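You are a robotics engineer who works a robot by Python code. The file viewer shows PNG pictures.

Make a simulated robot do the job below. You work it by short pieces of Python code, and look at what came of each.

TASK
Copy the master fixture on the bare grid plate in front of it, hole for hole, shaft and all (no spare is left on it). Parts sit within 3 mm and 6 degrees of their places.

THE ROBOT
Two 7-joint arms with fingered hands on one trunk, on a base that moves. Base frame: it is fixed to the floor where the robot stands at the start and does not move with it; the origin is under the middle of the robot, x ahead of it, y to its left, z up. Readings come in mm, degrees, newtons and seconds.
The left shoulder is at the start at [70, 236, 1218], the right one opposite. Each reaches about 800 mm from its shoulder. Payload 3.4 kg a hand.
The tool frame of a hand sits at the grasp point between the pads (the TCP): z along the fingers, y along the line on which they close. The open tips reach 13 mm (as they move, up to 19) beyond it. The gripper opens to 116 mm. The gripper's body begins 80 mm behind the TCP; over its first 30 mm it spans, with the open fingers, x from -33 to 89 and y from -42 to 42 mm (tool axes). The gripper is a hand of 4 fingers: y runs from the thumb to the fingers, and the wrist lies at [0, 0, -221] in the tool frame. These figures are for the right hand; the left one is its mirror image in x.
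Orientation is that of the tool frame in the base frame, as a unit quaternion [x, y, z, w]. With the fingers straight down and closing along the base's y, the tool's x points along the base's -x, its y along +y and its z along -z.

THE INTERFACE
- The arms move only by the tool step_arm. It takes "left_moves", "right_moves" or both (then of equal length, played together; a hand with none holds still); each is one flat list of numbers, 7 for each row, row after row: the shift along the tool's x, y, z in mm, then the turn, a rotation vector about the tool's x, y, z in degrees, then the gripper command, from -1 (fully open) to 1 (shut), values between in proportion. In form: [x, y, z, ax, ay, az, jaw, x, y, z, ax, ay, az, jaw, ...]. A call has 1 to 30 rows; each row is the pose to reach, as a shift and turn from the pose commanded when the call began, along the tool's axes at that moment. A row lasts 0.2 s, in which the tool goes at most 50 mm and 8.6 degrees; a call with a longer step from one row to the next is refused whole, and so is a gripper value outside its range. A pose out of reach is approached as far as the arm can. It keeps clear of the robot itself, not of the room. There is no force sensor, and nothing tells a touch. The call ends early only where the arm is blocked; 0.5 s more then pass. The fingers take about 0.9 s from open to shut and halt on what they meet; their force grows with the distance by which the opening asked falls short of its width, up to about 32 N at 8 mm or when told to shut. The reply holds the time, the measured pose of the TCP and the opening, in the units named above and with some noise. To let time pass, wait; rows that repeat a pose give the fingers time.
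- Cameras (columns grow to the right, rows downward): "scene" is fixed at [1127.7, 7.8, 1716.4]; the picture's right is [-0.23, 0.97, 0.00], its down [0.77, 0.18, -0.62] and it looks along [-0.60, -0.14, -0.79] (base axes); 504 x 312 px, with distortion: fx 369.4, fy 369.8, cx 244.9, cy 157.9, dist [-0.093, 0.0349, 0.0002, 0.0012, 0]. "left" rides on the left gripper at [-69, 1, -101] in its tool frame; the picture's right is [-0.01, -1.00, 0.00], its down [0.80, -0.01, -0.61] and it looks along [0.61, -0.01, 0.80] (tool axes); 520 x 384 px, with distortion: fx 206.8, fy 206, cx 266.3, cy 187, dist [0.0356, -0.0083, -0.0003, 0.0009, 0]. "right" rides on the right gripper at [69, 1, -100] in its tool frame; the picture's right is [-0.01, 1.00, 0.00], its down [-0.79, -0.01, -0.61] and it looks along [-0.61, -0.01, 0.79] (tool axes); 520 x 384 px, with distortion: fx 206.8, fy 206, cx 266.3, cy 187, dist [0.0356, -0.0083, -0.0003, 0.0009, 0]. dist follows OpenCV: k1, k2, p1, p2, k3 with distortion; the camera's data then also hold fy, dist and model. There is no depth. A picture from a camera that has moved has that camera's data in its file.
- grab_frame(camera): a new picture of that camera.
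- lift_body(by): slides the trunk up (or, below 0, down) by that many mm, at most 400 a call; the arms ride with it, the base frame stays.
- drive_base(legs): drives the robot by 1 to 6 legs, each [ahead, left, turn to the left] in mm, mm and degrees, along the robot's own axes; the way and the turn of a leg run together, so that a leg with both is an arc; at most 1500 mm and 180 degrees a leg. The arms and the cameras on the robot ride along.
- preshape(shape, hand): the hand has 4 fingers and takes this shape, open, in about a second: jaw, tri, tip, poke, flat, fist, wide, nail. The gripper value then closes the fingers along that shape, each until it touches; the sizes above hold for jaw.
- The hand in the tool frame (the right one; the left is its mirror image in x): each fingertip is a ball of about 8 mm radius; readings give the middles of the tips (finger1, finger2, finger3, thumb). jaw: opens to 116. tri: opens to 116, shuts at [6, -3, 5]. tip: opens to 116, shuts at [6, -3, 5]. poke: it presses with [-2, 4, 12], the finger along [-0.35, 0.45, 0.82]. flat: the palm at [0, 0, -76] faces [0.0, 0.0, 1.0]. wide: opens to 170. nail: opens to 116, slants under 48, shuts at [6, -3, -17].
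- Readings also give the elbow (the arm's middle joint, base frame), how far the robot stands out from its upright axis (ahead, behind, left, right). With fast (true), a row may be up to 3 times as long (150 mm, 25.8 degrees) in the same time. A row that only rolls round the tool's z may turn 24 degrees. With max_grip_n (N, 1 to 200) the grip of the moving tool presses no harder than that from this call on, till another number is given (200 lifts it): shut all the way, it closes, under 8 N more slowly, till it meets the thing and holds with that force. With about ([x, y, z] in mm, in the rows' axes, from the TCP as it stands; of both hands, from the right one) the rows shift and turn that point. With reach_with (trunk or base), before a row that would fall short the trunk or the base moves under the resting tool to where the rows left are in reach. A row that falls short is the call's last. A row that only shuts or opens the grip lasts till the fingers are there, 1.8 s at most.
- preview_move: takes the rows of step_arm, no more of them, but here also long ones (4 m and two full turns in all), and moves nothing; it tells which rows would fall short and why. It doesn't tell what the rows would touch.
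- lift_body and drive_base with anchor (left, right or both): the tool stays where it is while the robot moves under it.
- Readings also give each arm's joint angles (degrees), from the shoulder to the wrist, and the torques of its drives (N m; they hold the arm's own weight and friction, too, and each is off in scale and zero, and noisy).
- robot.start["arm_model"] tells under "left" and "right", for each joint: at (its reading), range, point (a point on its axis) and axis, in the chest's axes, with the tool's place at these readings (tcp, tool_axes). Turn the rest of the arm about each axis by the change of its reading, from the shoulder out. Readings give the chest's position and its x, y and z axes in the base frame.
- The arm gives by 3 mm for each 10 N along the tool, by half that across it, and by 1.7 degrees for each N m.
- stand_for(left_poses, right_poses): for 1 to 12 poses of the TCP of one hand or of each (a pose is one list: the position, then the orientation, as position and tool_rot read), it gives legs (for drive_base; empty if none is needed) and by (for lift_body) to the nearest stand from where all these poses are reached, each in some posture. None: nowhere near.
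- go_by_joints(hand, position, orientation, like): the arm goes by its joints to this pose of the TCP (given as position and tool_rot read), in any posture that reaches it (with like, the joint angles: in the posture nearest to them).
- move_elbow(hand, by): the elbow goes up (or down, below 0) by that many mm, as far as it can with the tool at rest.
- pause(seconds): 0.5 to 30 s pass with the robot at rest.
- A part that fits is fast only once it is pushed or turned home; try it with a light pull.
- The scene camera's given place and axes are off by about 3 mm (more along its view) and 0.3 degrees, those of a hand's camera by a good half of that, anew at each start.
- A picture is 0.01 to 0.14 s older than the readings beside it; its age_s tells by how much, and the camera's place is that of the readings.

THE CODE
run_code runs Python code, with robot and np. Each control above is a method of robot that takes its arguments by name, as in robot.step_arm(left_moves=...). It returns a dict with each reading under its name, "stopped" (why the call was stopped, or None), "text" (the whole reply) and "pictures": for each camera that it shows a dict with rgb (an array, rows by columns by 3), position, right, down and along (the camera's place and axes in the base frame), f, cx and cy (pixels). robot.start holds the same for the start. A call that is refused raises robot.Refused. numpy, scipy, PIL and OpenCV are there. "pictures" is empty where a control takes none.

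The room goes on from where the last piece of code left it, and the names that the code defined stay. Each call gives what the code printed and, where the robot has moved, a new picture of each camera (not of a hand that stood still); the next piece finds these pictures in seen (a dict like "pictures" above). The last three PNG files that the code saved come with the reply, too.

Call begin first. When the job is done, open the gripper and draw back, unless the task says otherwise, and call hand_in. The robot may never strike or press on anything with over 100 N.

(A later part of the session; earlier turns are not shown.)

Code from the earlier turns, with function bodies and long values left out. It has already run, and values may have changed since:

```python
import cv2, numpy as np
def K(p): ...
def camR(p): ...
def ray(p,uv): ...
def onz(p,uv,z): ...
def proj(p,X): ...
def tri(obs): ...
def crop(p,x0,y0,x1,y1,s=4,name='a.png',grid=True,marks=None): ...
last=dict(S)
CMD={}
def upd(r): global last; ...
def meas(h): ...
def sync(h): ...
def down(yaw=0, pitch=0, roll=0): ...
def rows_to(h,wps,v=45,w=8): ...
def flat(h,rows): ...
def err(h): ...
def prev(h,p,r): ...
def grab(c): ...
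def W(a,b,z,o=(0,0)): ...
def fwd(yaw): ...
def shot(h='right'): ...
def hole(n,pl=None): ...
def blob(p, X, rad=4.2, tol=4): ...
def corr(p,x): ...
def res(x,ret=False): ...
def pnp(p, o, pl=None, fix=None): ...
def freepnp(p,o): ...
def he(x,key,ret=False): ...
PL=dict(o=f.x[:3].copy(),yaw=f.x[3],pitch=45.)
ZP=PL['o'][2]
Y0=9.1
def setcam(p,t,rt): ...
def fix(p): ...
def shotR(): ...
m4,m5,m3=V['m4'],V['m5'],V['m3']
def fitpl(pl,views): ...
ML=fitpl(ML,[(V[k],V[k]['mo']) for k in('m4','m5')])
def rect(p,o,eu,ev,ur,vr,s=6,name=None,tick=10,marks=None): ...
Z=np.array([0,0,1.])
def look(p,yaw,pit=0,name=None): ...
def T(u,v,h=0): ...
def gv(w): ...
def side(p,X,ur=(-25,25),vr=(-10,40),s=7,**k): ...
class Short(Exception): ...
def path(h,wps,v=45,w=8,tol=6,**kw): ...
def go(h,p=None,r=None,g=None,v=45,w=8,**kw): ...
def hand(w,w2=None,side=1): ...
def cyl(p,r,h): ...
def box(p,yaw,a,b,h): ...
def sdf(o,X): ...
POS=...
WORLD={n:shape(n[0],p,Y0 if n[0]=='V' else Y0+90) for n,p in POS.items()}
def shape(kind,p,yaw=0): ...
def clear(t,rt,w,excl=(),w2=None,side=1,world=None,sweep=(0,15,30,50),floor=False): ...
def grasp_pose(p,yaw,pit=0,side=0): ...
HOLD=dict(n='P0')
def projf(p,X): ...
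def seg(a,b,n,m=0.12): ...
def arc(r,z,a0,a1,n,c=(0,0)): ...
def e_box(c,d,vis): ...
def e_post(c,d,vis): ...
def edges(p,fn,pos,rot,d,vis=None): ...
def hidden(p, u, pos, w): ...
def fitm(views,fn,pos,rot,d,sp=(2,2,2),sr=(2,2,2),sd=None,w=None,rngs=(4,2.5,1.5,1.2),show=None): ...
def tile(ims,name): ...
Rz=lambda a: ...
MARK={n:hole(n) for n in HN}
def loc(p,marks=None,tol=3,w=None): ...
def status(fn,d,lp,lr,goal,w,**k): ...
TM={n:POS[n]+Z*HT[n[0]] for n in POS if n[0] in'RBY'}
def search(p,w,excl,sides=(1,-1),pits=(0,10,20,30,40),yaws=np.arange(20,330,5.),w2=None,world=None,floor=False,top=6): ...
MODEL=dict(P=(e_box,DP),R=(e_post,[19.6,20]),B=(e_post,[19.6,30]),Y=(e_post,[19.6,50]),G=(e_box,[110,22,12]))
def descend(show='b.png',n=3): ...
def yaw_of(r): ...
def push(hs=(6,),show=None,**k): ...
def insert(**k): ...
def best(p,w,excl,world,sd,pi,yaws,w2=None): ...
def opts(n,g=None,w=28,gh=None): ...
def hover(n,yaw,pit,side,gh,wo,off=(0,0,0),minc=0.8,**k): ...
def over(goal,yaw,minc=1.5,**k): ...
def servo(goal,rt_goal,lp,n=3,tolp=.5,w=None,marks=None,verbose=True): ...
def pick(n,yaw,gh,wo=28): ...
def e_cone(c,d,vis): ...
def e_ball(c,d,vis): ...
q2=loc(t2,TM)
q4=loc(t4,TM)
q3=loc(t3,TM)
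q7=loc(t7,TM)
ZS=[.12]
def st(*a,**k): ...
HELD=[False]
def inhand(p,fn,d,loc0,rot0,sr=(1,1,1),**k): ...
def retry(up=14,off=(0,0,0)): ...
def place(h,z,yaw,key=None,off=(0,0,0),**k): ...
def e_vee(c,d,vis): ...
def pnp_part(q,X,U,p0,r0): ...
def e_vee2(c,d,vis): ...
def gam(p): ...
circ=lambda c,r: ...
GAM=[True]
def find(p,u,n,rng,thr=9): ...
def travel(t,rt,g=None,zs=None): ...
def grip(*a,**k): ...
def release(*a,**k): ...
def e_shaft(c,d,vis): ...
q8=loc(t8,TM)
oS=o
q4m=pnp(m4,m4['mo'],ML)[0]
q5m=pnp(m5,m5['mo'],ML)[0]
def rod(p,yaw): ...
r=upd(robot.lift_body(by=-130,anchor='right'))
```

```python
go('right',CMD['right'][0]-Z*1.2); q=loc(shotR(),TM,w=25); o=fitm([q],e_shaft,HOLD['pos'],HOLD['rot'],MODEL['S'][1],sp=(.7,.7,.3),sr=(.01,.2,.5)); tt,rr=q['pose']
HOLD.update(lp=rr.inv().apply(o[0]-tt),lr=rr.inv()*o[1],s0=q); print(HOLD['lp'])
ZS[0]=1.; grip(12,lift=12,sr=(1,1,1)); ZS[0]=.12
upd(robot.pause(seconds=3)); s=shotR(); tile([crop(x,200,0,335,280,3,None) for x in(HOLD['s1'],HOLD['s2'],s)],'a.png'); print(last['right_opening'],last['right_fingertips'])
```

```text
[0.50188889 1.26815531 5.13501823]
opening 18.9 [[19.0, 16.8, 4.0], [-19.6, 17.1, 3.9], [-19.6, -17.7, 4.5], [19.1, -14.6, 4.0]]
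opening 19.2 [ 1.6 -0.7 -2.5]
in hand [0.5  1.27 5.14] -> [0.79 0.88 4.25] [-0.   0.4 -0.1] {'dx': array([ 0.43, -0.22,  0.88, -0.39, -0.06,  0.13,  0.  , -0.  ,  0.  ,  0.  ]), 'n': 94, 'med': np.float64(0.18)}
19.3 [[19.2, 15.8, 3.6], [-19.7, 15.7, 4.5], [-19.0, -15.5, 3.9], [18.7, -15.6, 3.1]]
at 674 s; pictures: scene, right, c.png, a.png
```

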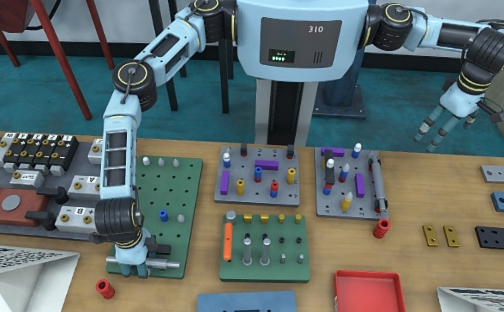

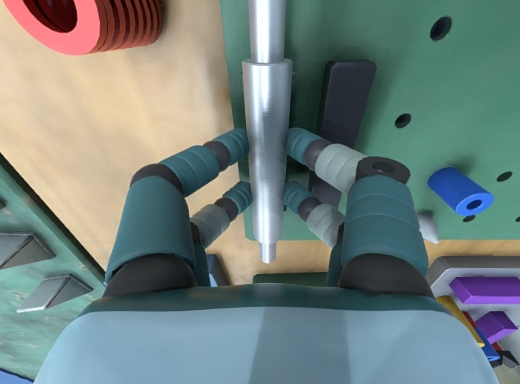

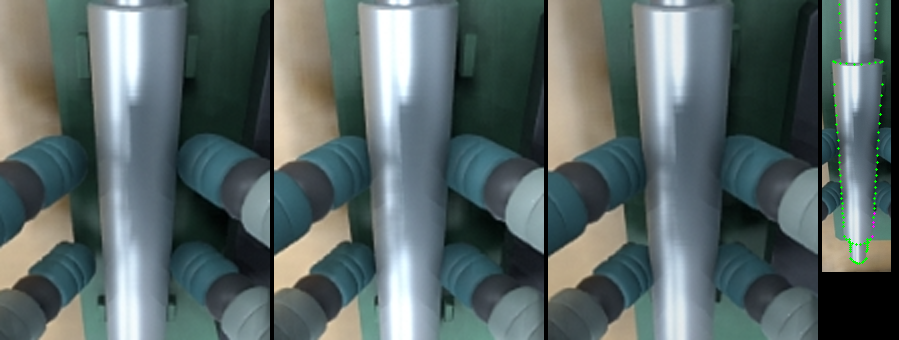

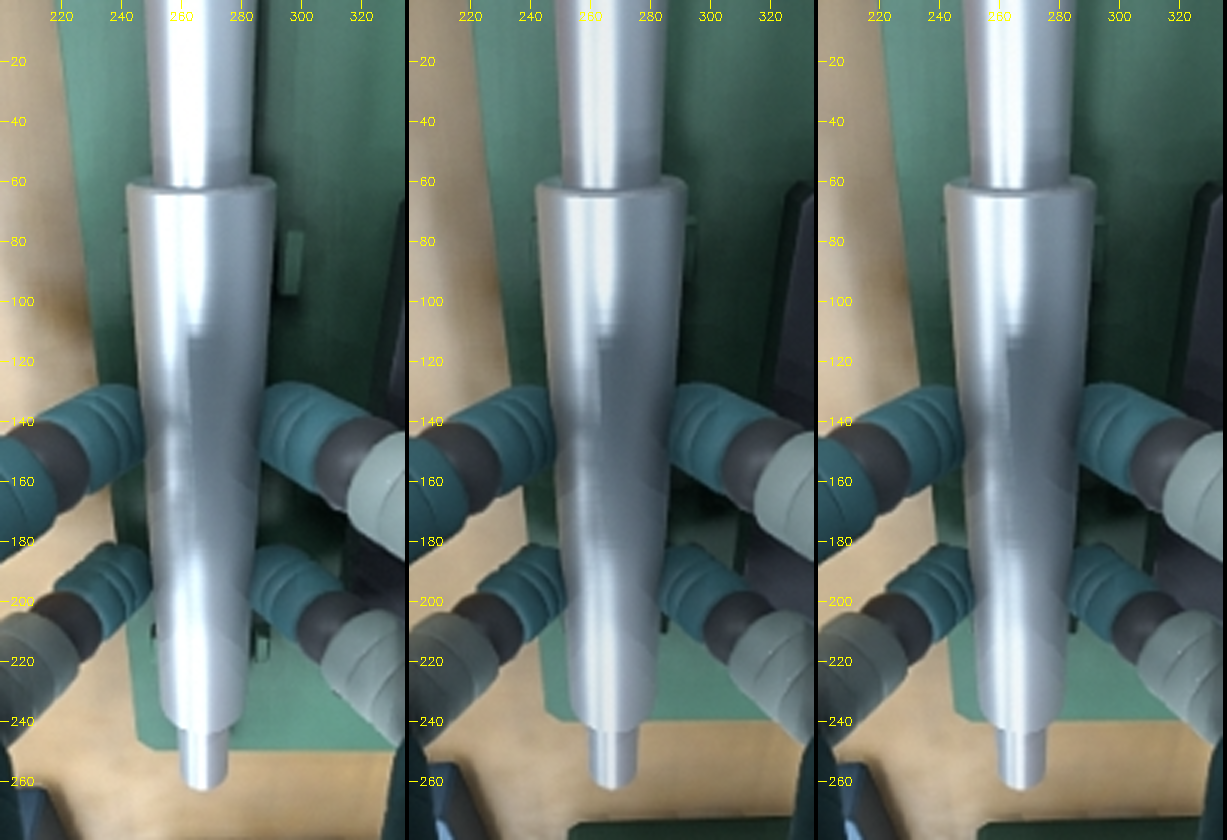

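```python
c=CMD['right'][0]; go('right',np.r_[c[:2],955],v=15); go('right',[660,-310,955],v=20)
r=upd(robot.lift_body(by=135,anchor='right')); print(r['stopped'],r['right_position'],r['chest position']); sync('right'); sync('left')
goalS=(hole('A1')+hole('D1'))/2+Z*35.9
print(prev('right',goalS+Z*70,down(99))[:100])
ZS[0]=.5; q=over(goalS,Y0+90,pyaw=Y0+90,up=22,sr=(.01,1,1)); ZS[0]=.12
```

```text
None [661.7, -309.9, 953.0] [200.5, -59.8, 1327.4]
every row is in reach
right fingertips at the last pose, as now bent (base frame): [[446.0, -102.0, 
clear (12.0, 'pB2')
in hand [0.79 0.88 4.25] -> [0.78 0.4  4.49] [-0.8 -0.1  0.1] 0.2
 servo [-0.39  0.32 -0.2 ] [0.13 0.06 0.18] 5 0.17
at 686 s; pictures: scene, right, left, a.png
```

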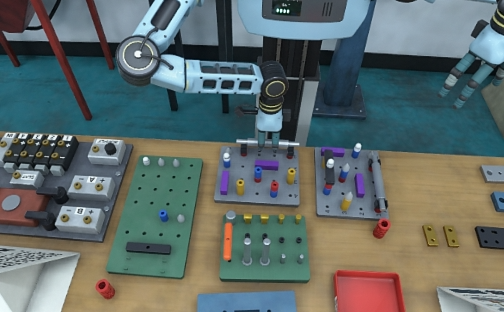

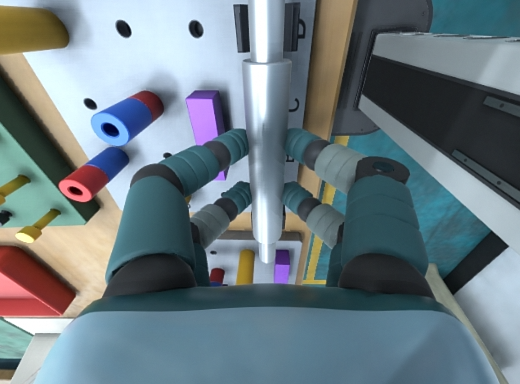

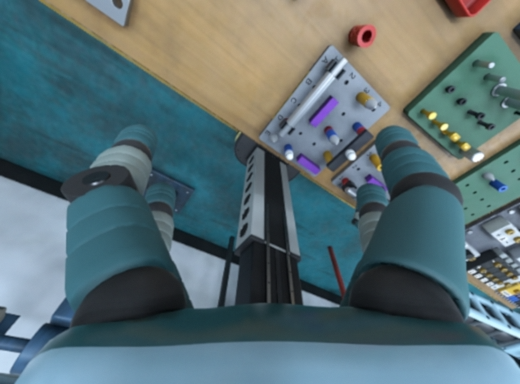

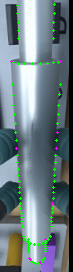

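```python
go('right',HOLD['c0']+Z*8.5,v=3); q,e=servo(goalS+Z*8.5,HOLD['rg'],HOLD['lp'],w=19,n=2); HOLD['c0']=CMD['right'][0]+np.r_[e[:2]*.5,e[2]]-Z*8.5
a,b,q=st(q,sr=(.01,1,1))
ev=W(0,1,0); eu=W(1,0,0)
tile([rect(q,hole('D1')+Z*h,-eu,ev,(-25,25),(-25,30),9,tick=5) for h in(38.6,35.9+8.5+11)],'a.png')
```

```text
servo [-0.23  0.68  0.51] [0.13 0.1  0.18] 5 0.2
 servo [-0.19 -0.08  0.36] [0.14 0.07 0.19] 5 0.18
  hand [0.19 0.08 8.14] part [0.52 0.06 8.26] axis [1.3 0.1] marks 5 0.18 fit 0.22 dz 0.2
at 689 s; pictures: scene, right, a.png
```

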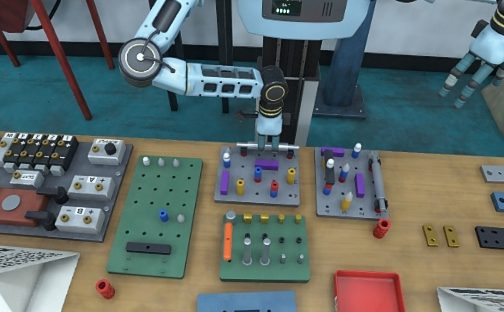

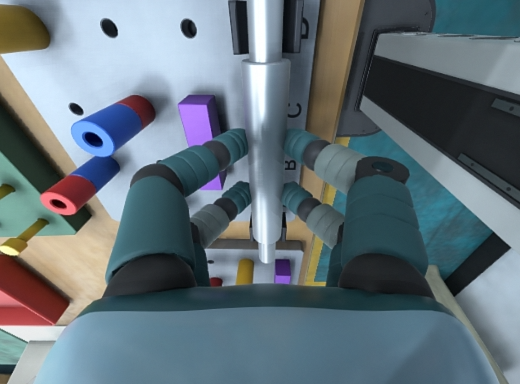

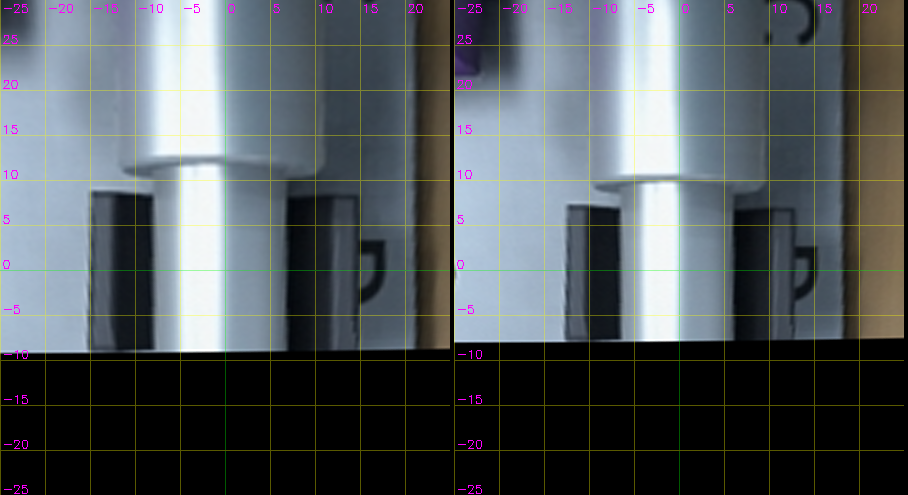

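```python
a,b,q=push((4,1.5,-1),sr=(.01,1,1))
```

```text
4  hand [-0.29 -0.54  4.18] part [ 0.05 -0.51  4.24] axis [1.3 0.2] marks 5 0.19 fit 0.2 dz 0.2
1.5  hand [-0.01 -0.53  1.55] part [ 0.36 -0.54  1.64] axis [1.5 0.2] marks 5 0.2 fit 0.19 dz 0.3
-1  hand [-0.01 -0.57  0.44] part [ 0.36 -0.4   0.32] axis [0.4 0.3] marks 5 0.15 fit 0.16 dz 1.3
at 693 s; pictures: scene, right
```

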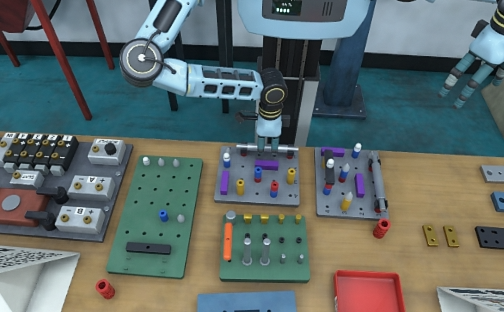

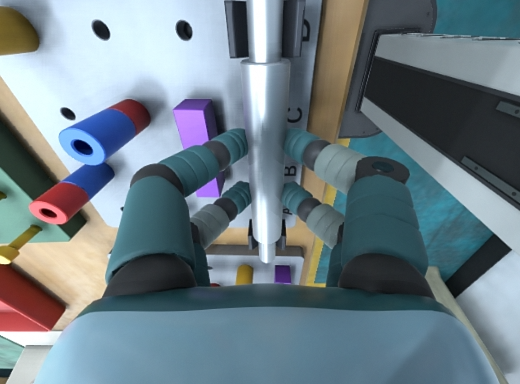

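```python
HELD[0]=False
go('right',g=gv(31)); path('right',[(HOLD['c0']+Z*22,None,None,5),(HOLD['c0']+Z*65,None,None,20)])
WORLD['shaft']=rod(goalS,Y0+90)
for m in('B1','C1'): MARK.pop(m,None)
q=loc(shotR(),w=31); o=fitm([q],e_shaft,goalS,Rz(Y0+90),MODEL['S'][1],sp=(1,1,1),sr=(.01,1,1),w=31,show='a.png'); print(q['nm'],o[3])
print(prev('right',POS['G0']+Z*16,down(99))[:200])
print(clear(*grasp_pose(hole('C4')+Z*61,Y0+90,0,0),30),clear(*grasp_pose(hole('C4')+Z*61,Y0+270,0,0),30))
for k in('xB4_30','xD4_0'):
    b=blob(q,MARK[k]); print(k,None if b is None else (onz(q,b[0],ZP+50)-MARK[k]).round(2))
```

```text
8 {'dx': array([ 0.24,  0.09, -0.07,  0.  ,  0.47, -0.04, -0.  , -0.  , -0.  ,  0.  ]), 'n': 93, 'med': np.float64(0.13)}
every row is in reach
right fingertips at the last pose, as now bent (base frame): [[796.0, -331.0, 875.0], [790.0, -293.0, 875.0], [837.0, -286.0, 875.0], [842.0, -323.0, 876.0]]
(13.7, 'xC3_20') (13.7, 'xC3_20')
xB4_30 [ 0.54 -0.02  0.  ]
xD4_0 [0.01 0.16 0.  ]
at 697 s; pictures: scene, right, a.png
```

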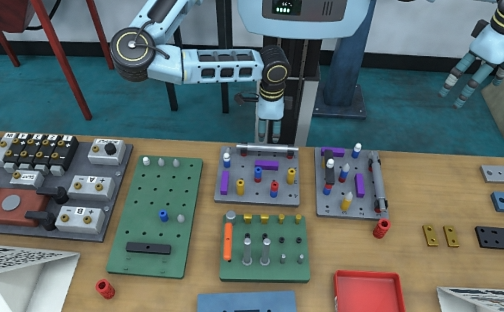

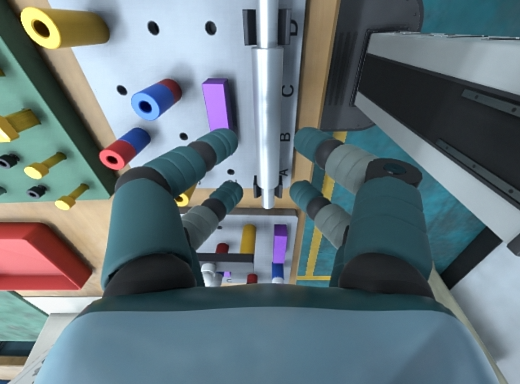

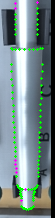

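```python
def e_bridge(c,d,vis):
    L,Wd,H=d[0]/2,d[1]/2,d[2]; E=[arc(4.2,H,0,2*np.pi*15/16,16)]
    for s in(1,-1):
        E.append(seg([-L,s*Wd,H],[L,s*Wd,H],20,.06)); E.append(seg([s*L,-Wd,H],[s*L,Wd,H],12,.22))
        if s*vis[1]>Wd+3: E.append(seg([-L,s*Wd,0],[L,s*Wd,0],12))
        if s*vis[0]>L+3: E.append(seg([s*L,-Wd,0],[s*L,Wd,0],10,.25))
    return E
GAM[0]=True
o=fitm([q8,q7,q3,q4,q2],e_bridge,POS['G0'],Rz(Y0+90),[110,22,12],sp=(1,1,.05),sr=(.01,.01,1),sd=[2,1,1]); print(o[2],o[3])
MODEL['G']=(e_bridge,[o[2][0],o[2][1],12])
travel(np.array([640,-300,960]),down(Y0+90),gv(30))
r=upd(robot.lift_body(by=-80,anchor='right')); print(r['stopped'],r['chest position']); sync('right'); sync('left')
hover('G0',Y0+90,0,0,10.5,30,pyaw=Y0+90); descend(n=2); print(HOLD['lp'])
```

```text
[110.01403236  22.22288185  12.2949575 ] {'dx': array([-0.14,  0.27,  0.06, -0.  , -0.  ,  0.  ,  0.01,  0.22,  0.29]), 'n': 461, 'med': np.float64(0.23)}
None [200.8, -60.2, 1252.1]
clear (26.6, 'B3')
marks 9 0.35 [ 1.42 -0.53  0.04 -0.35 -0.03  0.11] part {'dx': array([ 0.44,  0.72,  0.06, -0.03,  0.02,  0.58,  0.  , -0.  ,  0.  ]), 'n': 89, 'med': np.float64(0.27)}
shift [ 1.17 -0.27  0.92]
low 6 0.41 [-0.4  -0.31 -0.31] {'dx': array([-0.11,  0.06,  0.02,  0.04,  0.02,  0.07,  0.  , -0.  ,  0.  ]), 'n': 88, 'med': np.float64(0.22)}
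low 6 0.42 [-0.42 -0.29 -0.31] {'dx': array([-0.09,  0.05,  0.01,  0.04,  0.02,  0.04,  0.  , -0.  ,  0.  ]), 'n': 88, 'med': np.float64(0.22)}
[ 0.17598623  0.39226261 15.74030538]
at 707 s; pictures: scene, right, left, a.png, b.png
```

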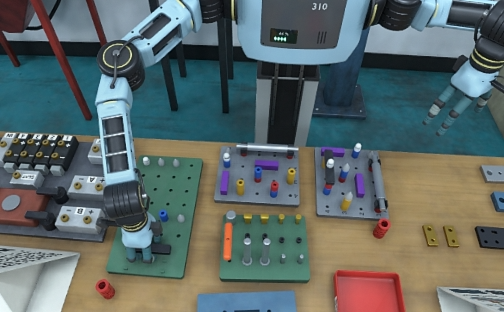

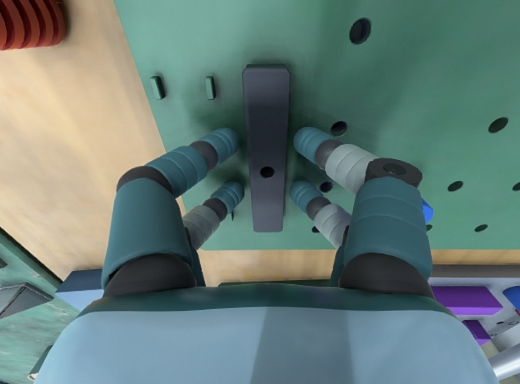

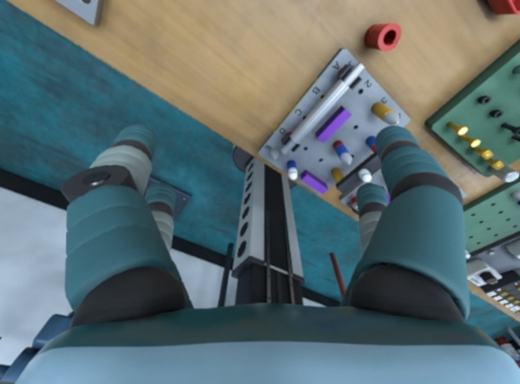

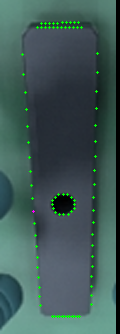

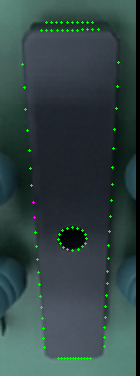

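```python
go('right',CMD['right'][0]-Z*1.3); q=loc(shotR(),TM,w=30); o=fitm([q],e_bridge,HOLD['pos'],HOLD['rot'],MODEL['G'][1],sp=(.7,.7,.5),sr=(.1,.2,.5)); tt,rr=q['pose']
HOLD.update(lp=rr.inv().apply(o[0]-tt),lr=rr.inv()*o[1],s0=q); print(HOLD['lp'])
ZS[0]=1.; grip(13,lift=7,sr=(2,1,1)); ZS[0]=.12
q=loc(HOLD['s2'],TM,w=20); tt,rr=q['pose']; print((tt+rr.apply(HOLD['lp'])-POS['G0']).round(2))
```

```text
[ 0.4149159 -0.1649302 15.5150062]
opening 19.8 [[19.2, 15.5, 3.8], [-18.4, 16.6, 3.2], [-18.3, -14.7, 3.5], [18.7, -15.0, 2.0]]
opening 19.7 [-0.4  1.3  0.1]
in hand [ 0.41 -0.16 15.52] -> [ 0.6   0.52 14.67] [ 0.2  0.  -0. ] {'dx': array([-0.65, -0.29,  0.84, -0.01, -0.16,  0.02,  0.  , -0.  ,  0.  ]), 'n': 83, 'med': np.float64(0.25)}
[-0.23  0.19  7.42]
at 711 s; pictures: scene, right, c.png
```

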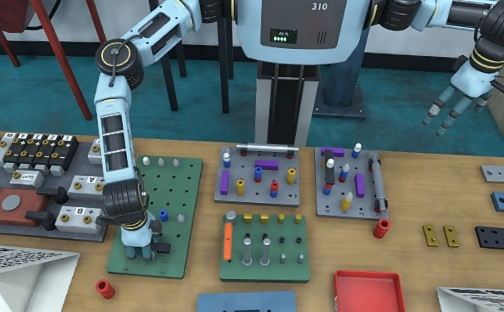

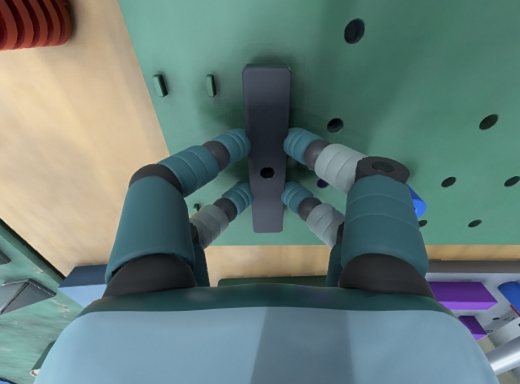

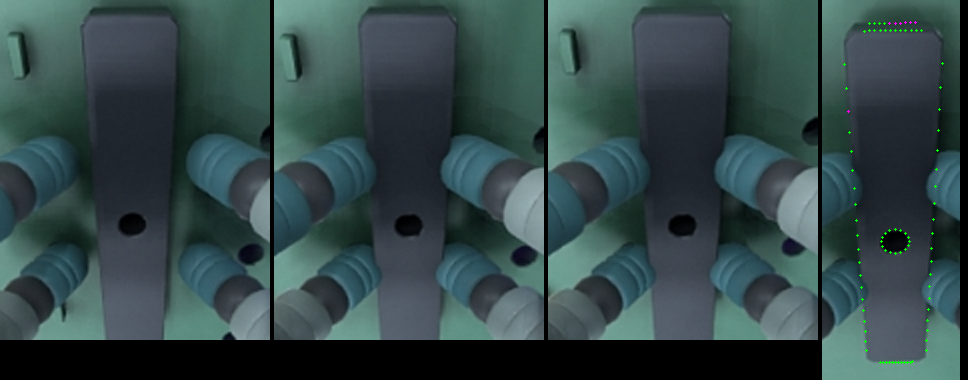

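```python
upd(robot.pause(seconds=4)); ZS[0]=1.
s=shotR(); print(inhand(s,*MODEL['G'],HOLD['lp'],HOLD['lr'],sr=(2,1,1))[::2])
go('right',CMD['right'][0]+Z*12,v=3); upd(robot.pause(seconds=3)); s=shotR(); print(inhand(s,*MODEL['G'],HOLD['lp'],HOLD['lr'],sr=(2,1,1),show='a.png')[::2],last['right_opening']); ZS[0]=.12
```

```text
(array([ 0.51517415,  0.44318091, 14.82237434]), {'dx': array([ 0.07,  0.1 , -0.15,  0.13,  0.21,  0.17,  0.  , -0.  ,  0.  ]), 'n': 81, 'med': np.float64(0.19)})
(array([ 0.74563707,  0.46068452, 14.2557898 ]), {'dx': array([ 0.09, -0.13,  0.42, -0.35, -0.03,  0.11,  0.  , -0.  ,  0.  ]), 'n': 87, 'med': np.float64(0.22)}) 19.8
at 720 s; pictures: scene, right, a.png
```

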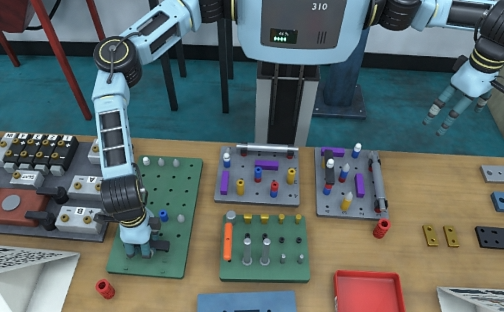

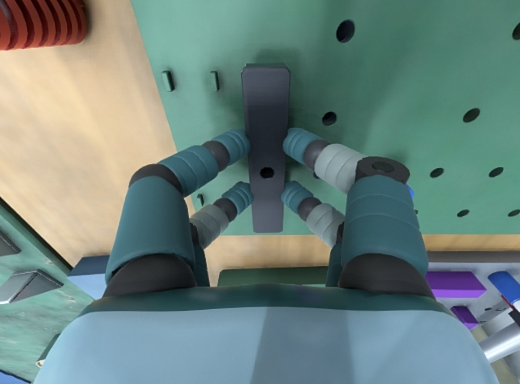

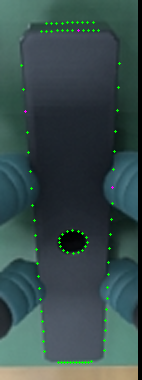

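```python
c=CMD['right'][0]; go('right',np.r_[c[:2],960],v=15); go('right',[640,-290,960],v=20)
HOLD['lp']=np.array([.62,.47,14.7])
goalG=hole('C4')+Z*50+[.2,0.05,0]
ZS[0]=.4; q=over(goalG,Y0+90,pyaw=Y0+90,sr=(1,1,1)); ZS[0]=.12
```

```text
clear (13.3, 'xC3_20')
in hand [ 0.62  0.47 14.7 ] -> [ 0.55  0.05 14.79] [-0.7 -0.3 -0.5] 0.16
 servo [-0.15  0.43 -0.07] [ 0.41 -0.23 -0.31] 2 0.04
at 728 s; pictures: scene, right, a.png
```

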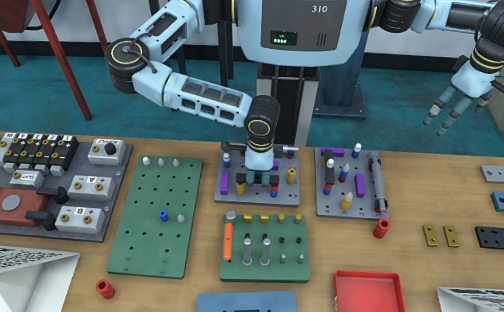

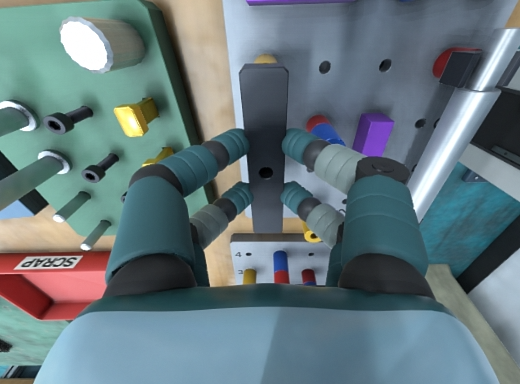

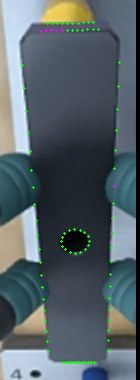

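```python
a,b,q=push((10,7),sr=(2,1.5,1))
if a[2]<8.5 and b[2]<8.7: a,b,q=push((3,-2.5),show='b.png',sr=(2,1.5,1))
```

```text
10  hand [ 0.28 -0.49  9.68] part [ 0.32 -0.34 10.24] axis [ 1.1 -3. ] marks 3 0.13 fit 0.25 dz -1.3
7  hand [0.19 0.   6.37] part [ 0.08 -0.04  6.41] axis [0.8 0.6] marks 3 0.09 fit 0.2 dz -1.9
3  hand [0.35 0.33 2.05] part [0.22 0.28 2.09] axis [0.9 0.5] marks 3 0.07 fit 0.13 dz -3.0
-2.5  hand [-0.41  0.22 -0.32] part [-0.5   0.23  0.23] axis [ 0.9 -0.2] marks 4 0.2 fit 0.16 dz 1.6
at 734 s; pictures: scene, right, b.png
```

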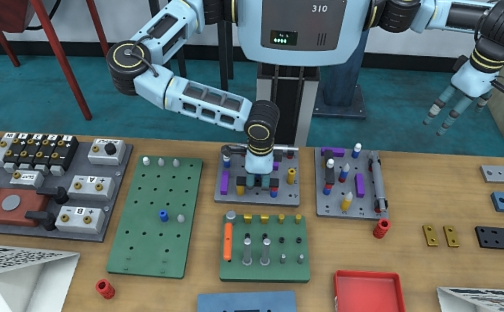

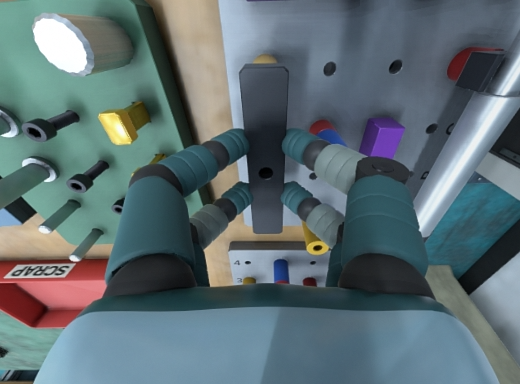

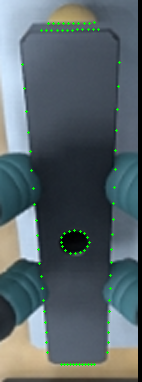

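```python
q=release('xC4_50',['xB4_30','xD4_0','C4'],pyaw=Y0+90); GAM[0]=False
MARK['xC4_50']=hole('C4')+Z*62; b=blob(q,MARK['xC4_50']); print(onz(q,b[0],ZP+62)-MARK['xC4_50'])
opts('K1',hole('C3')+Z*50,w=26,gh=11); opts('K0',hole('A3')+Z*50,w=26,gh=11); opts('W0',hole('C4')+Z*62,w=26,gh=11); print(list(MARK))
```

```text
placed xC4_50 2 {'dx': array([-0.04,  0.11, -0.02, -0.19, -0.01,  0.05,  0.  , -0.  ,  0.  ]), 'n': 90, 'med': np.float64(0.14)}
[0.38005905 0.57189941 0.        ]
pick [(99, 31.4, 'K0'), (134, 18.4, 'K0'), (64, 18.3, 'K0')]
place [(189, 25.6, 'xC4_50'), (224, 11.6, 'xC4_50'), (154, 11.5, 'xC4_50')]
pick [(99, 4.5, 'K1'), (279, 4.5, 'W0'), (164, 3.6, 'W0')]
place [(114, 34.0, 'xC4_50'), (179, 29.7, 'master'), (79, 19.3, 'xC4_50')]
pick [(279, 7.4, 'panel'), (34, 6.1, 'K0'), (164, 6.1, 'K0')]
place [(99, 17.7, 'xB4_30'), (189, 17.7, 'xC3_20'), (279, 17.7, 'xD4_0')]
['A2', 'A4', 'B3', 'D2', 'D3', 'xC3_20', 'xA3_0', 'xC4_50']
at 738 s; pictures: scene, right, c.png
```

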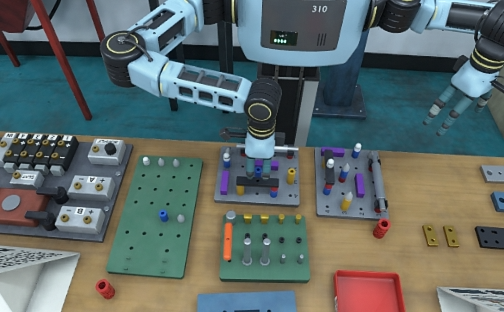

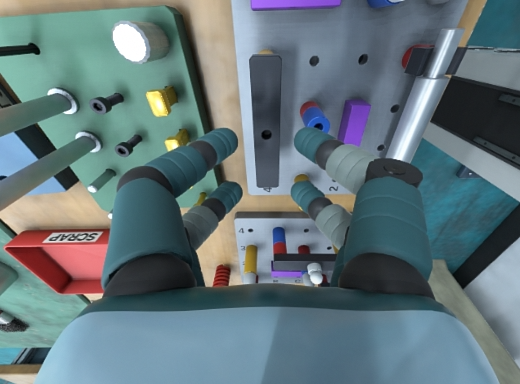

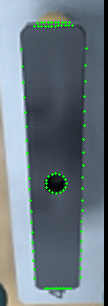

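```python
def aim(h,z,yaw,up=55):
    g=hole(h)+Z*z; rg=Rz(yaw-yaw_of(HOLD['rt']))*HOLD['rt']
    assert clear(g-rg.apply(HOLD['lp']),rg,HOLD['wo']+2)[0]>3
    travel(g+Z*up-rg.apply(HOLD['lp']),rg)
    mk={k:v for k,v in MARK.items() if np.linalg.norm(v-g)>1}
    q=loc(shotR(),mk,w=HOLD['wo']-8); b=blob(q,g)
    off=np.zeros(3) if b is None else onz(q,b[0],g[2])-g
    print('aim',off.round(2),b is not None,q.get('marks')); return off
pick('K1',114,10.5,26); off=aim('C3',50,189); place('C3',50,189,off=off*.8);
```

```text
clear (26.3, 'K0')
marks 7 0.05 [ 0.01  1.13  0.55 -0.02 -0.03  0.07] part {'dx': array([-0.26,  0.06, -0.47,  0.17,  0.06,  0.  , -0.  , -0.  , -0.  , -0.  ]), 'n': 56, 'med': np.float64(0.14)}
shift [1.   0.64 1.5 ]
low 4 0.03 [-0.21 -0.29 -2.13] {'dx': array([-0.1 ,  0.22, -0.16,  0.13,  0.03, -0.  , -0.  , -0.  , -0.  , -0.  ]), 'n': 56, 'med': np.float64(0.15)}
low 4 0.03 [-0.22 -0.25 -0.47] {'dx': array([-0.05,  0.14, -0.19,  0.16,  0.04, -0.  , -0.  , -0.  , -0.  ,  0.  ]), 'n': 58, 'med': np.float64(0.17)}
opening 13.4 [[19.0, 14.3, 4.1], [-19.0, 5.7, 0.6], [-18.9, -7.3, 0.6], [19.0, -14.2, 3.8]]
opening 13.6 [-0.6  1.2 -0.7]
in hand [19.03  0.41 16.74] -> [18.53  0.07 16.75] [ 0.5 -0.1  0. ] {'dx': array([ 0.1 ,  0.6 , -0.01,  0.3 , -0.41, -0.  , -0.  , -0.  ,  0.  , -0.  ]), 'n': 55, 'med': np.float64(0.11)}
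aim [-0.04 -0.12  0.  ] True ['A2', 'A4', 'B3', 'D3', 'xA3_0', 'xC4_50']
clear (7.7, 'xC3_20')
in hand [18.53  0.07 16.75] -> [18.61 -0.11 16.77] [ 0.3 -0.3  0. ] 0.16
 servo [0.12 0.77 0.63] [ 0.01 -0.08 -0.13] 5 0.15
 servo [ 0.24 -0.03 -0.01] [ 0.06 -0.04 -0.15] 5 0.12
6  hand [-0.05  0.12  6.08] part [-0.12  0.21  5.71] axis [-0.2  2.1] marks 5 0.13 fit 0.13 dz -2.6
-3  hand [ 0.39 -0.19 -1.  ] part [-0.16 -0.03 -1.5 ] axis [0.5 1.1] marks 4 0.12 fit 0.2 dz -0.4
placed xC3_50 6 {'dx': array([-0.41, -0.32, -0.92, -0.21,  0.33, -0.  , -0.  , -0.  ,  0.  , -0.  ]), 'n': 58, 'med': np.float64(0.09)}
at 764 s; pictures: scene, right, a.png, b.png, c.png
```

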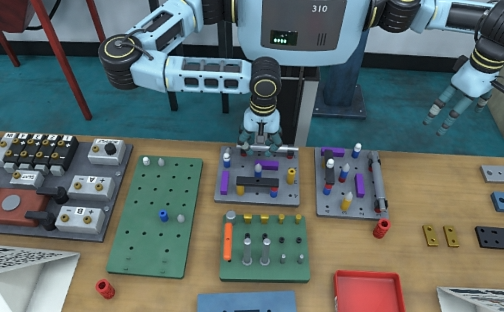

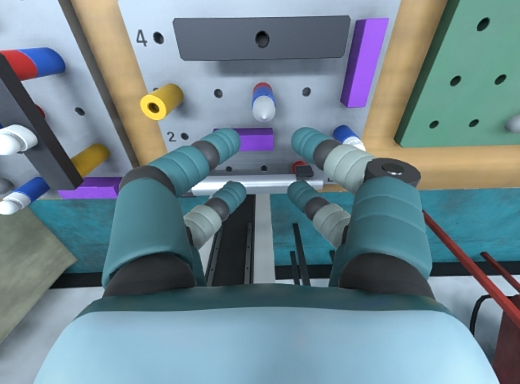

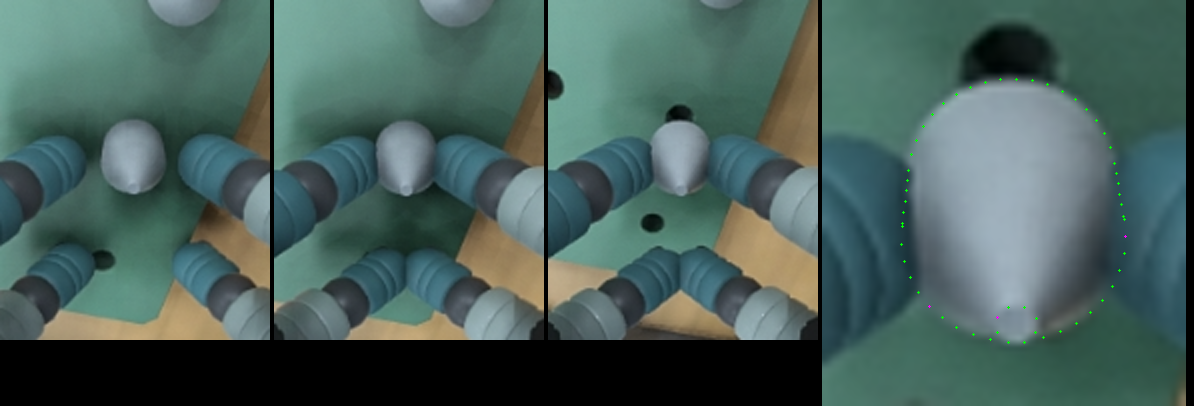

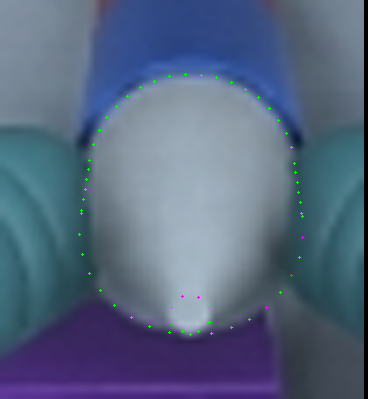

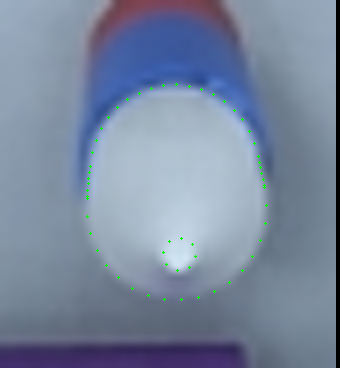

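```python
opts('K0',hole('A3')+Z*50,w=26,gh=11)
pick('K0',109,10.5,26); off=aim('A3',50,114); place('A3',50,114,off=off*.8); opts('W0',hole('C4')+Z*62,w=26,gh=11)
```

```text
pick [(99, 31.4, 'W0'), (134, 18.6, 'W0'), (64, 18.5, 'W0')]
place [(114, 34.0, 'xC4_50'), (179, 29.7, 'master'), (79, 19.3, 'xC4_50')]
clear (28.1, 'W0')
marks 9 0.05 [ 0.2  -0.59  0.21 -0.07 -0.05  0.1 ] part {'dx': array([-0.24,  0.06, -0.25,  0.19,  0.05,  0.  , -0.  , -0.  , -0.  , -0.  ]), 'n': 57, 'med': np.float64(0.12)}
shift [-0.28 -0.89  0.24]
low 6 0.07 [ 1.17 -0.15 -0.68] {'dx': array([ 0.03,  0.14, -0.35,  0.17,  0.05,  0.  , -0.  , -0.  , -0.  , -0.  ]), 'n': 58, 'med': np.float64(0.16)}
low 7 0.06 [-0.51  0.47 -0.88] {'dx': array([-0.13,  0.12, -0.18,  0.15,  0.07,  0.  , -0.  , -0.  , -0.  ,  0.  ]), 'n': 57, 'med': np.float64(0.16)}
opening 13.7 [[18.2, 15.0, 4.3], [-19.7, 5.2, 1.3], [-18.4, -5.4, 1.6], [19.3, -13.7, 2.9]]
opening 12.6 [-0.5  1.  -1.4]
in hand [18.33  0.35 16.88] -> [17.84  0.73 16.9 ] [ 0.3 -0.1  0. ] {'dx': array([-0.52,  0.34, -0.02,  0.17, -0.26, -0.  , -0.  , -0.  ,  0.  , -0.  ]), 'n': 53, 'med': np.float64(0.11)}
aim [ 0.31 -0.12  0.  ] True ['A2', 'A4', 'B3']
clear (7.4, 'xA3_0')
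in hand [17.84  0.73 16.9 ] -> [17.88  0.63 16.94] [-1. -0. -0.] 0.25
 servo [ 0.44 -0.22 -0.82] [ 0.49 -0.03 -0.22] 3 0.06
6  hand [ 0.31 -0.55  4.96] part [ 0.22 -0.24  3.88] axis [0.3 0.9] marks 3 0.1 fit 0.22 dz -2.8
-3  hand [-0.02 -0.56 -1.89] part [-0.33  0.36 -2.24] axis [ 0.8 -0.6] marks 3 0.11 fit 0.2 dz -0.4
placed xA3_50 3 {'dx': array([-0.37,  0.36, -1.27,  0.95,  0.64,  0.  , -0.  , -0.  ,  0.  , -0.  ]), 'n': 55, 'med': np.float64(0.14)}
pick [(99, 44.9, 'panel'), (134, 31.1, 'panel'), (64, 31.0, 'panel')]
place [(24, 16.9, 'rack'), (59, 14.7, 'xB4_30'), (309, 13.4, 'xC3_50')]
at 791 s; pictures: scene, right, a.png, b.png, c.png
```

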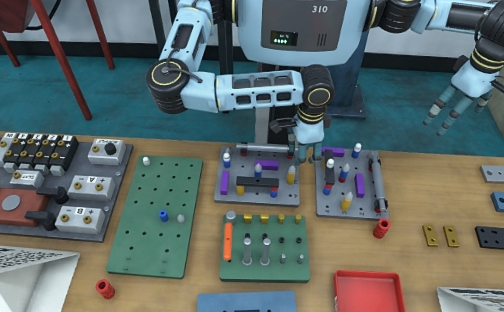

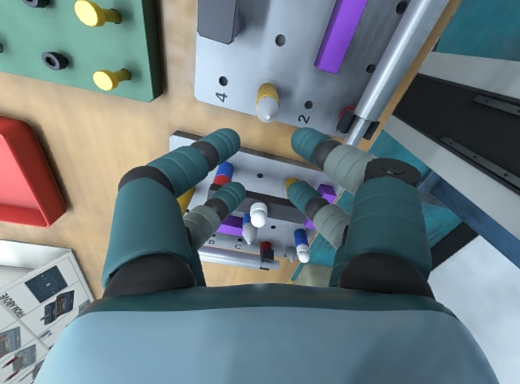

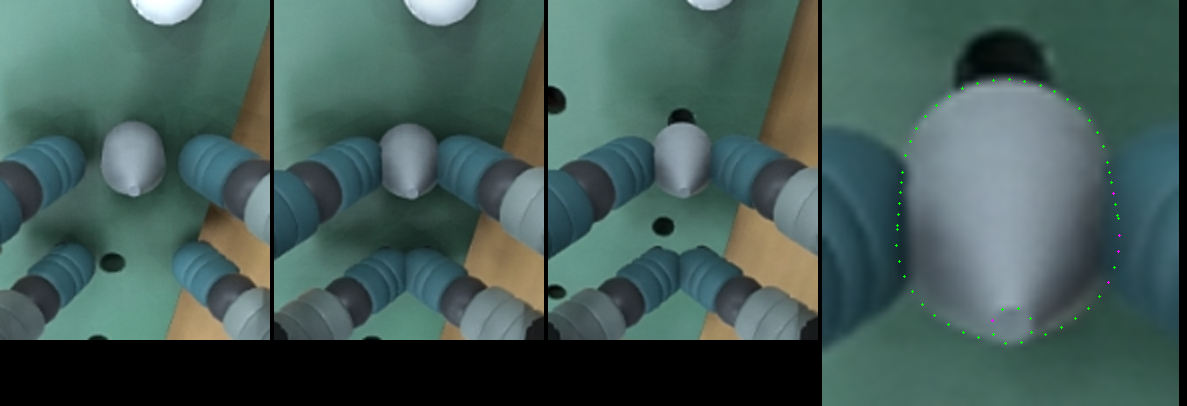

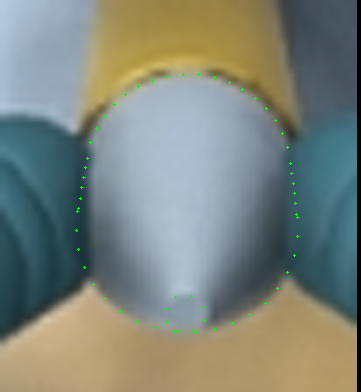

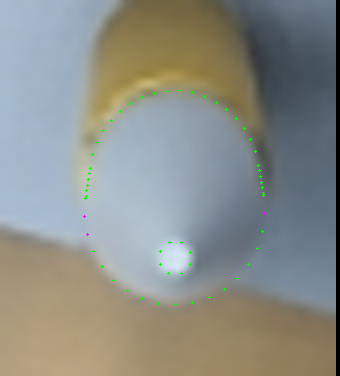

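```python
pick('W0',99,10.5,26)
Gs=WORLD.pop('xC4_50'); WORLD['xC4_50']=[box(hole('C4')+Z*50,Y0+90,110,22,9)]
off=aim('C4',62,79); place('C4',62,79,off=off*.8); WORLD['xC4_50']=Gs
```

```text
clear (44.8, 'panel')
marks 10 0.2 [-0.12 -0.6  -0.35 -0.08 -0.13  0.18] part {'dx': array([-0.17, -0.04, -0.05,  0.05, -0.05, -0.  ,  0.  , -0.  , -0.  , -0.  ]), 'n': 48, 'med': np.float64(0.09)}
shift [ 0.89 -0.21  0.61]
low 8 0.12 [-0.85  0.25 -1.76] {'dx': array([ 0.03,  0.13,  0.01,  0.04, -0.02,  0.  ,  0.  , -0.  , -0.  , -0.  ]), 'n': 48, 'med': np.float64(0.1)}
low 10 0.11 [ 0.27 -0.36 -0.93] {'dx': array([-0.02,  0.11, -0.  ,  0.05,  0.01,  0.  ,  0.  ,  0.  , -0.  , -0.  ]), 'n': 48, 'med': np.float64(0.1)}
opening 13.8 [[18.9, 15.2, 4.6], [-19.4, 4.5, 0.9], [-20.3, -6.4, 1.3], [16.8, -13.0, 3.6]]
opening 13.8 [-0.3  0.6 -0.5]
in hand [19.31 -0.21 16.59] -> [19.11  0.46 16.6 ] [1.  0.7 0. ] {'dx': array([-0.69,  0.09, -0.01, -0.58, -1.08, -0.  , -0.  ,  0.  , -0.  , -0.  ]), 'n': 48, 'med': np.float64(0.11)}
aim [0.27 0.29 0.  ] True ['A2', 'B3', 'D3']
clear (6.9, 'xC4_50')
in hand [19.11  0.46 16.6 ] -> [19.14  0.13 16.6 ] [-2.1 -0.  -0. ] 0.11
 servo [-0.39  0.92  0.07] [ 0.22 -0.05 -0.12] 2 0.03
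 servo [-0.3   0.08  0.19] [ 0.24 -0.03 -0.07] 3 0.04
6  hand [-0.04 -0.12  5.77] part [ 0.   -0.07  5.69] axis [ 0.3 -0. ] marks 2 0.02 fit 0.11 dz -3.2
-3few marks ['B3']
  hand [-0.22  0.63 -1.49] part [-0.19  0.73 -1.71] axis [-0.   2.2] marks 0 9 fit 0.16 dz -1.3
placed xC4_62 3 {'dx': array([-0.21, -0.02,  0.81,  0.02,  0.03,  0.  ,  0.  , -0.  ,  0.  , -0.  ]), 'n': 48, 'med': np.float64(0.12)}
at 819 s; pictures: scene, right, a.png, b.png, c.png
```

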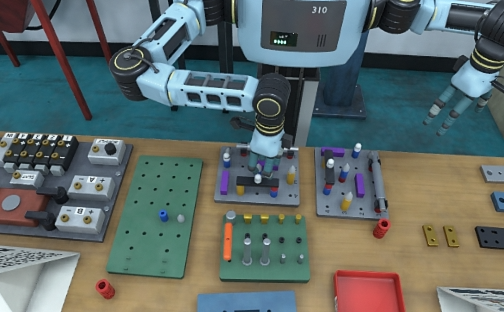

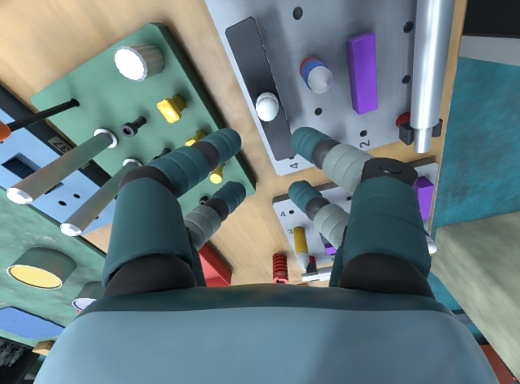

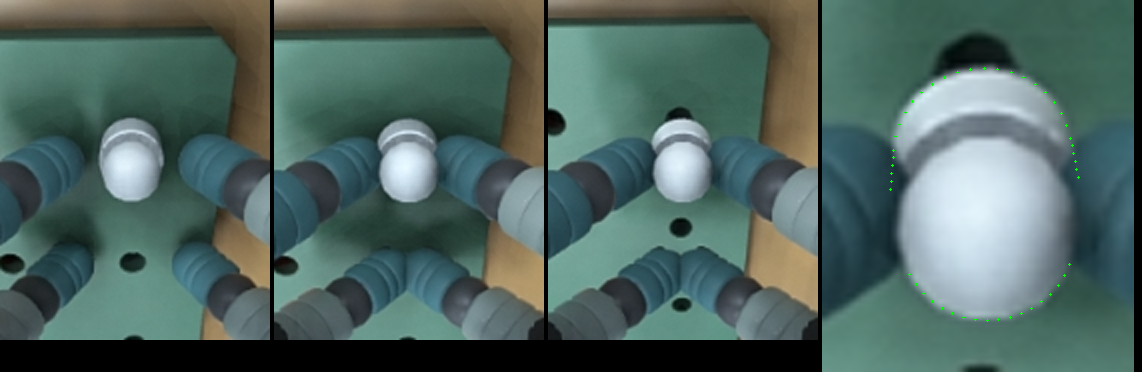

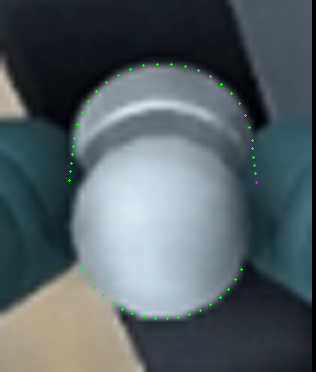

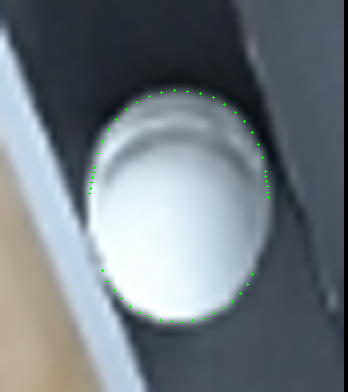

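```python
Rm=Rz(PL['yaw']-ML['yaw']); tocopy=lambda X:PL['o']+Rm.apply(X-ML['o'])
go('right',CMD['right'][0]+Z*30,g=-1)
F={}
for k,src in(('c4',q4m),('c5',q5m)):
    t,rt=src['pose']; t2_,r2_=tocopy(t),Rm*rt; print(k,t2_.round(0),clear(t2_,r2_,116),prev('right',t2_,r2_).split('\n')[0][:150])
```

```text
c4 [ 542.  -98. 1012.] (66.0, 'xA3_50') every row is in reach
c5 [493. -98. 995.] (59.4, 'xA3_50') every row is in reach
at 819 s; pictures: scene, right
```

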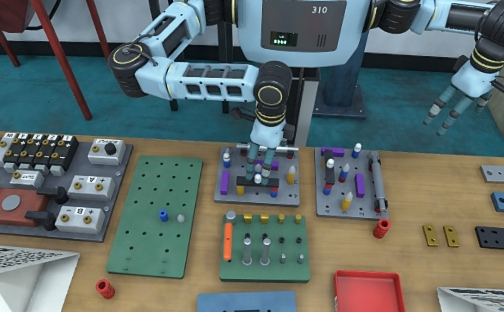

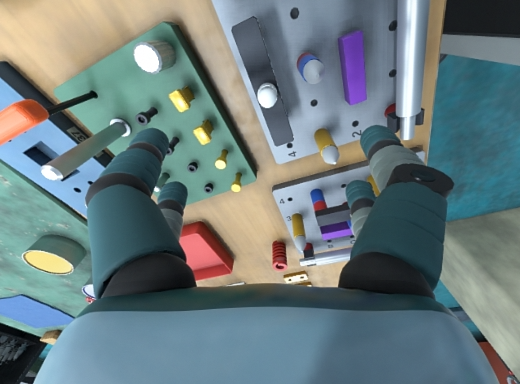

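```python
for k,src in(('c4',q4m),('c5',q5m)):
    t,rt=src['pose']; go('right',tocopy(t),Rm*rt,v=25,w=6); F[k]=loc(shotR())
tile([crop(m4,115,0,395,200,3,None,False),crop(F['c4'],115,0,395,200,3,None,False)],'a.png')
go('right',[540,-100,1020]); go('right',[540,-220,1010],down(99)); go('right',[545,-215,975],down(99,-25),v=25,w=5); F['s1']=loc(shotR())
crop(F['s1'],130,60,410,290,4,'b.png',False)
go('right',[540,-150,1020],down(60)); go('right',[490,-90,1005],down(22,0)); F['s2']=loc(shotR())
crop(F['s2'],110,40,430,290,4,'c.png',False); print([(k,v['nm'],v['rms']) for k,v in F.items()])
```

```text
few marks ['D3']
[('c4', 5, 0.08), ('c5', 4, 0.05), ('s1', 0, 9), ('s2', 5, 0.02)]
at 836 s; pictures: scene, right, a.png, b.png, c.png
```

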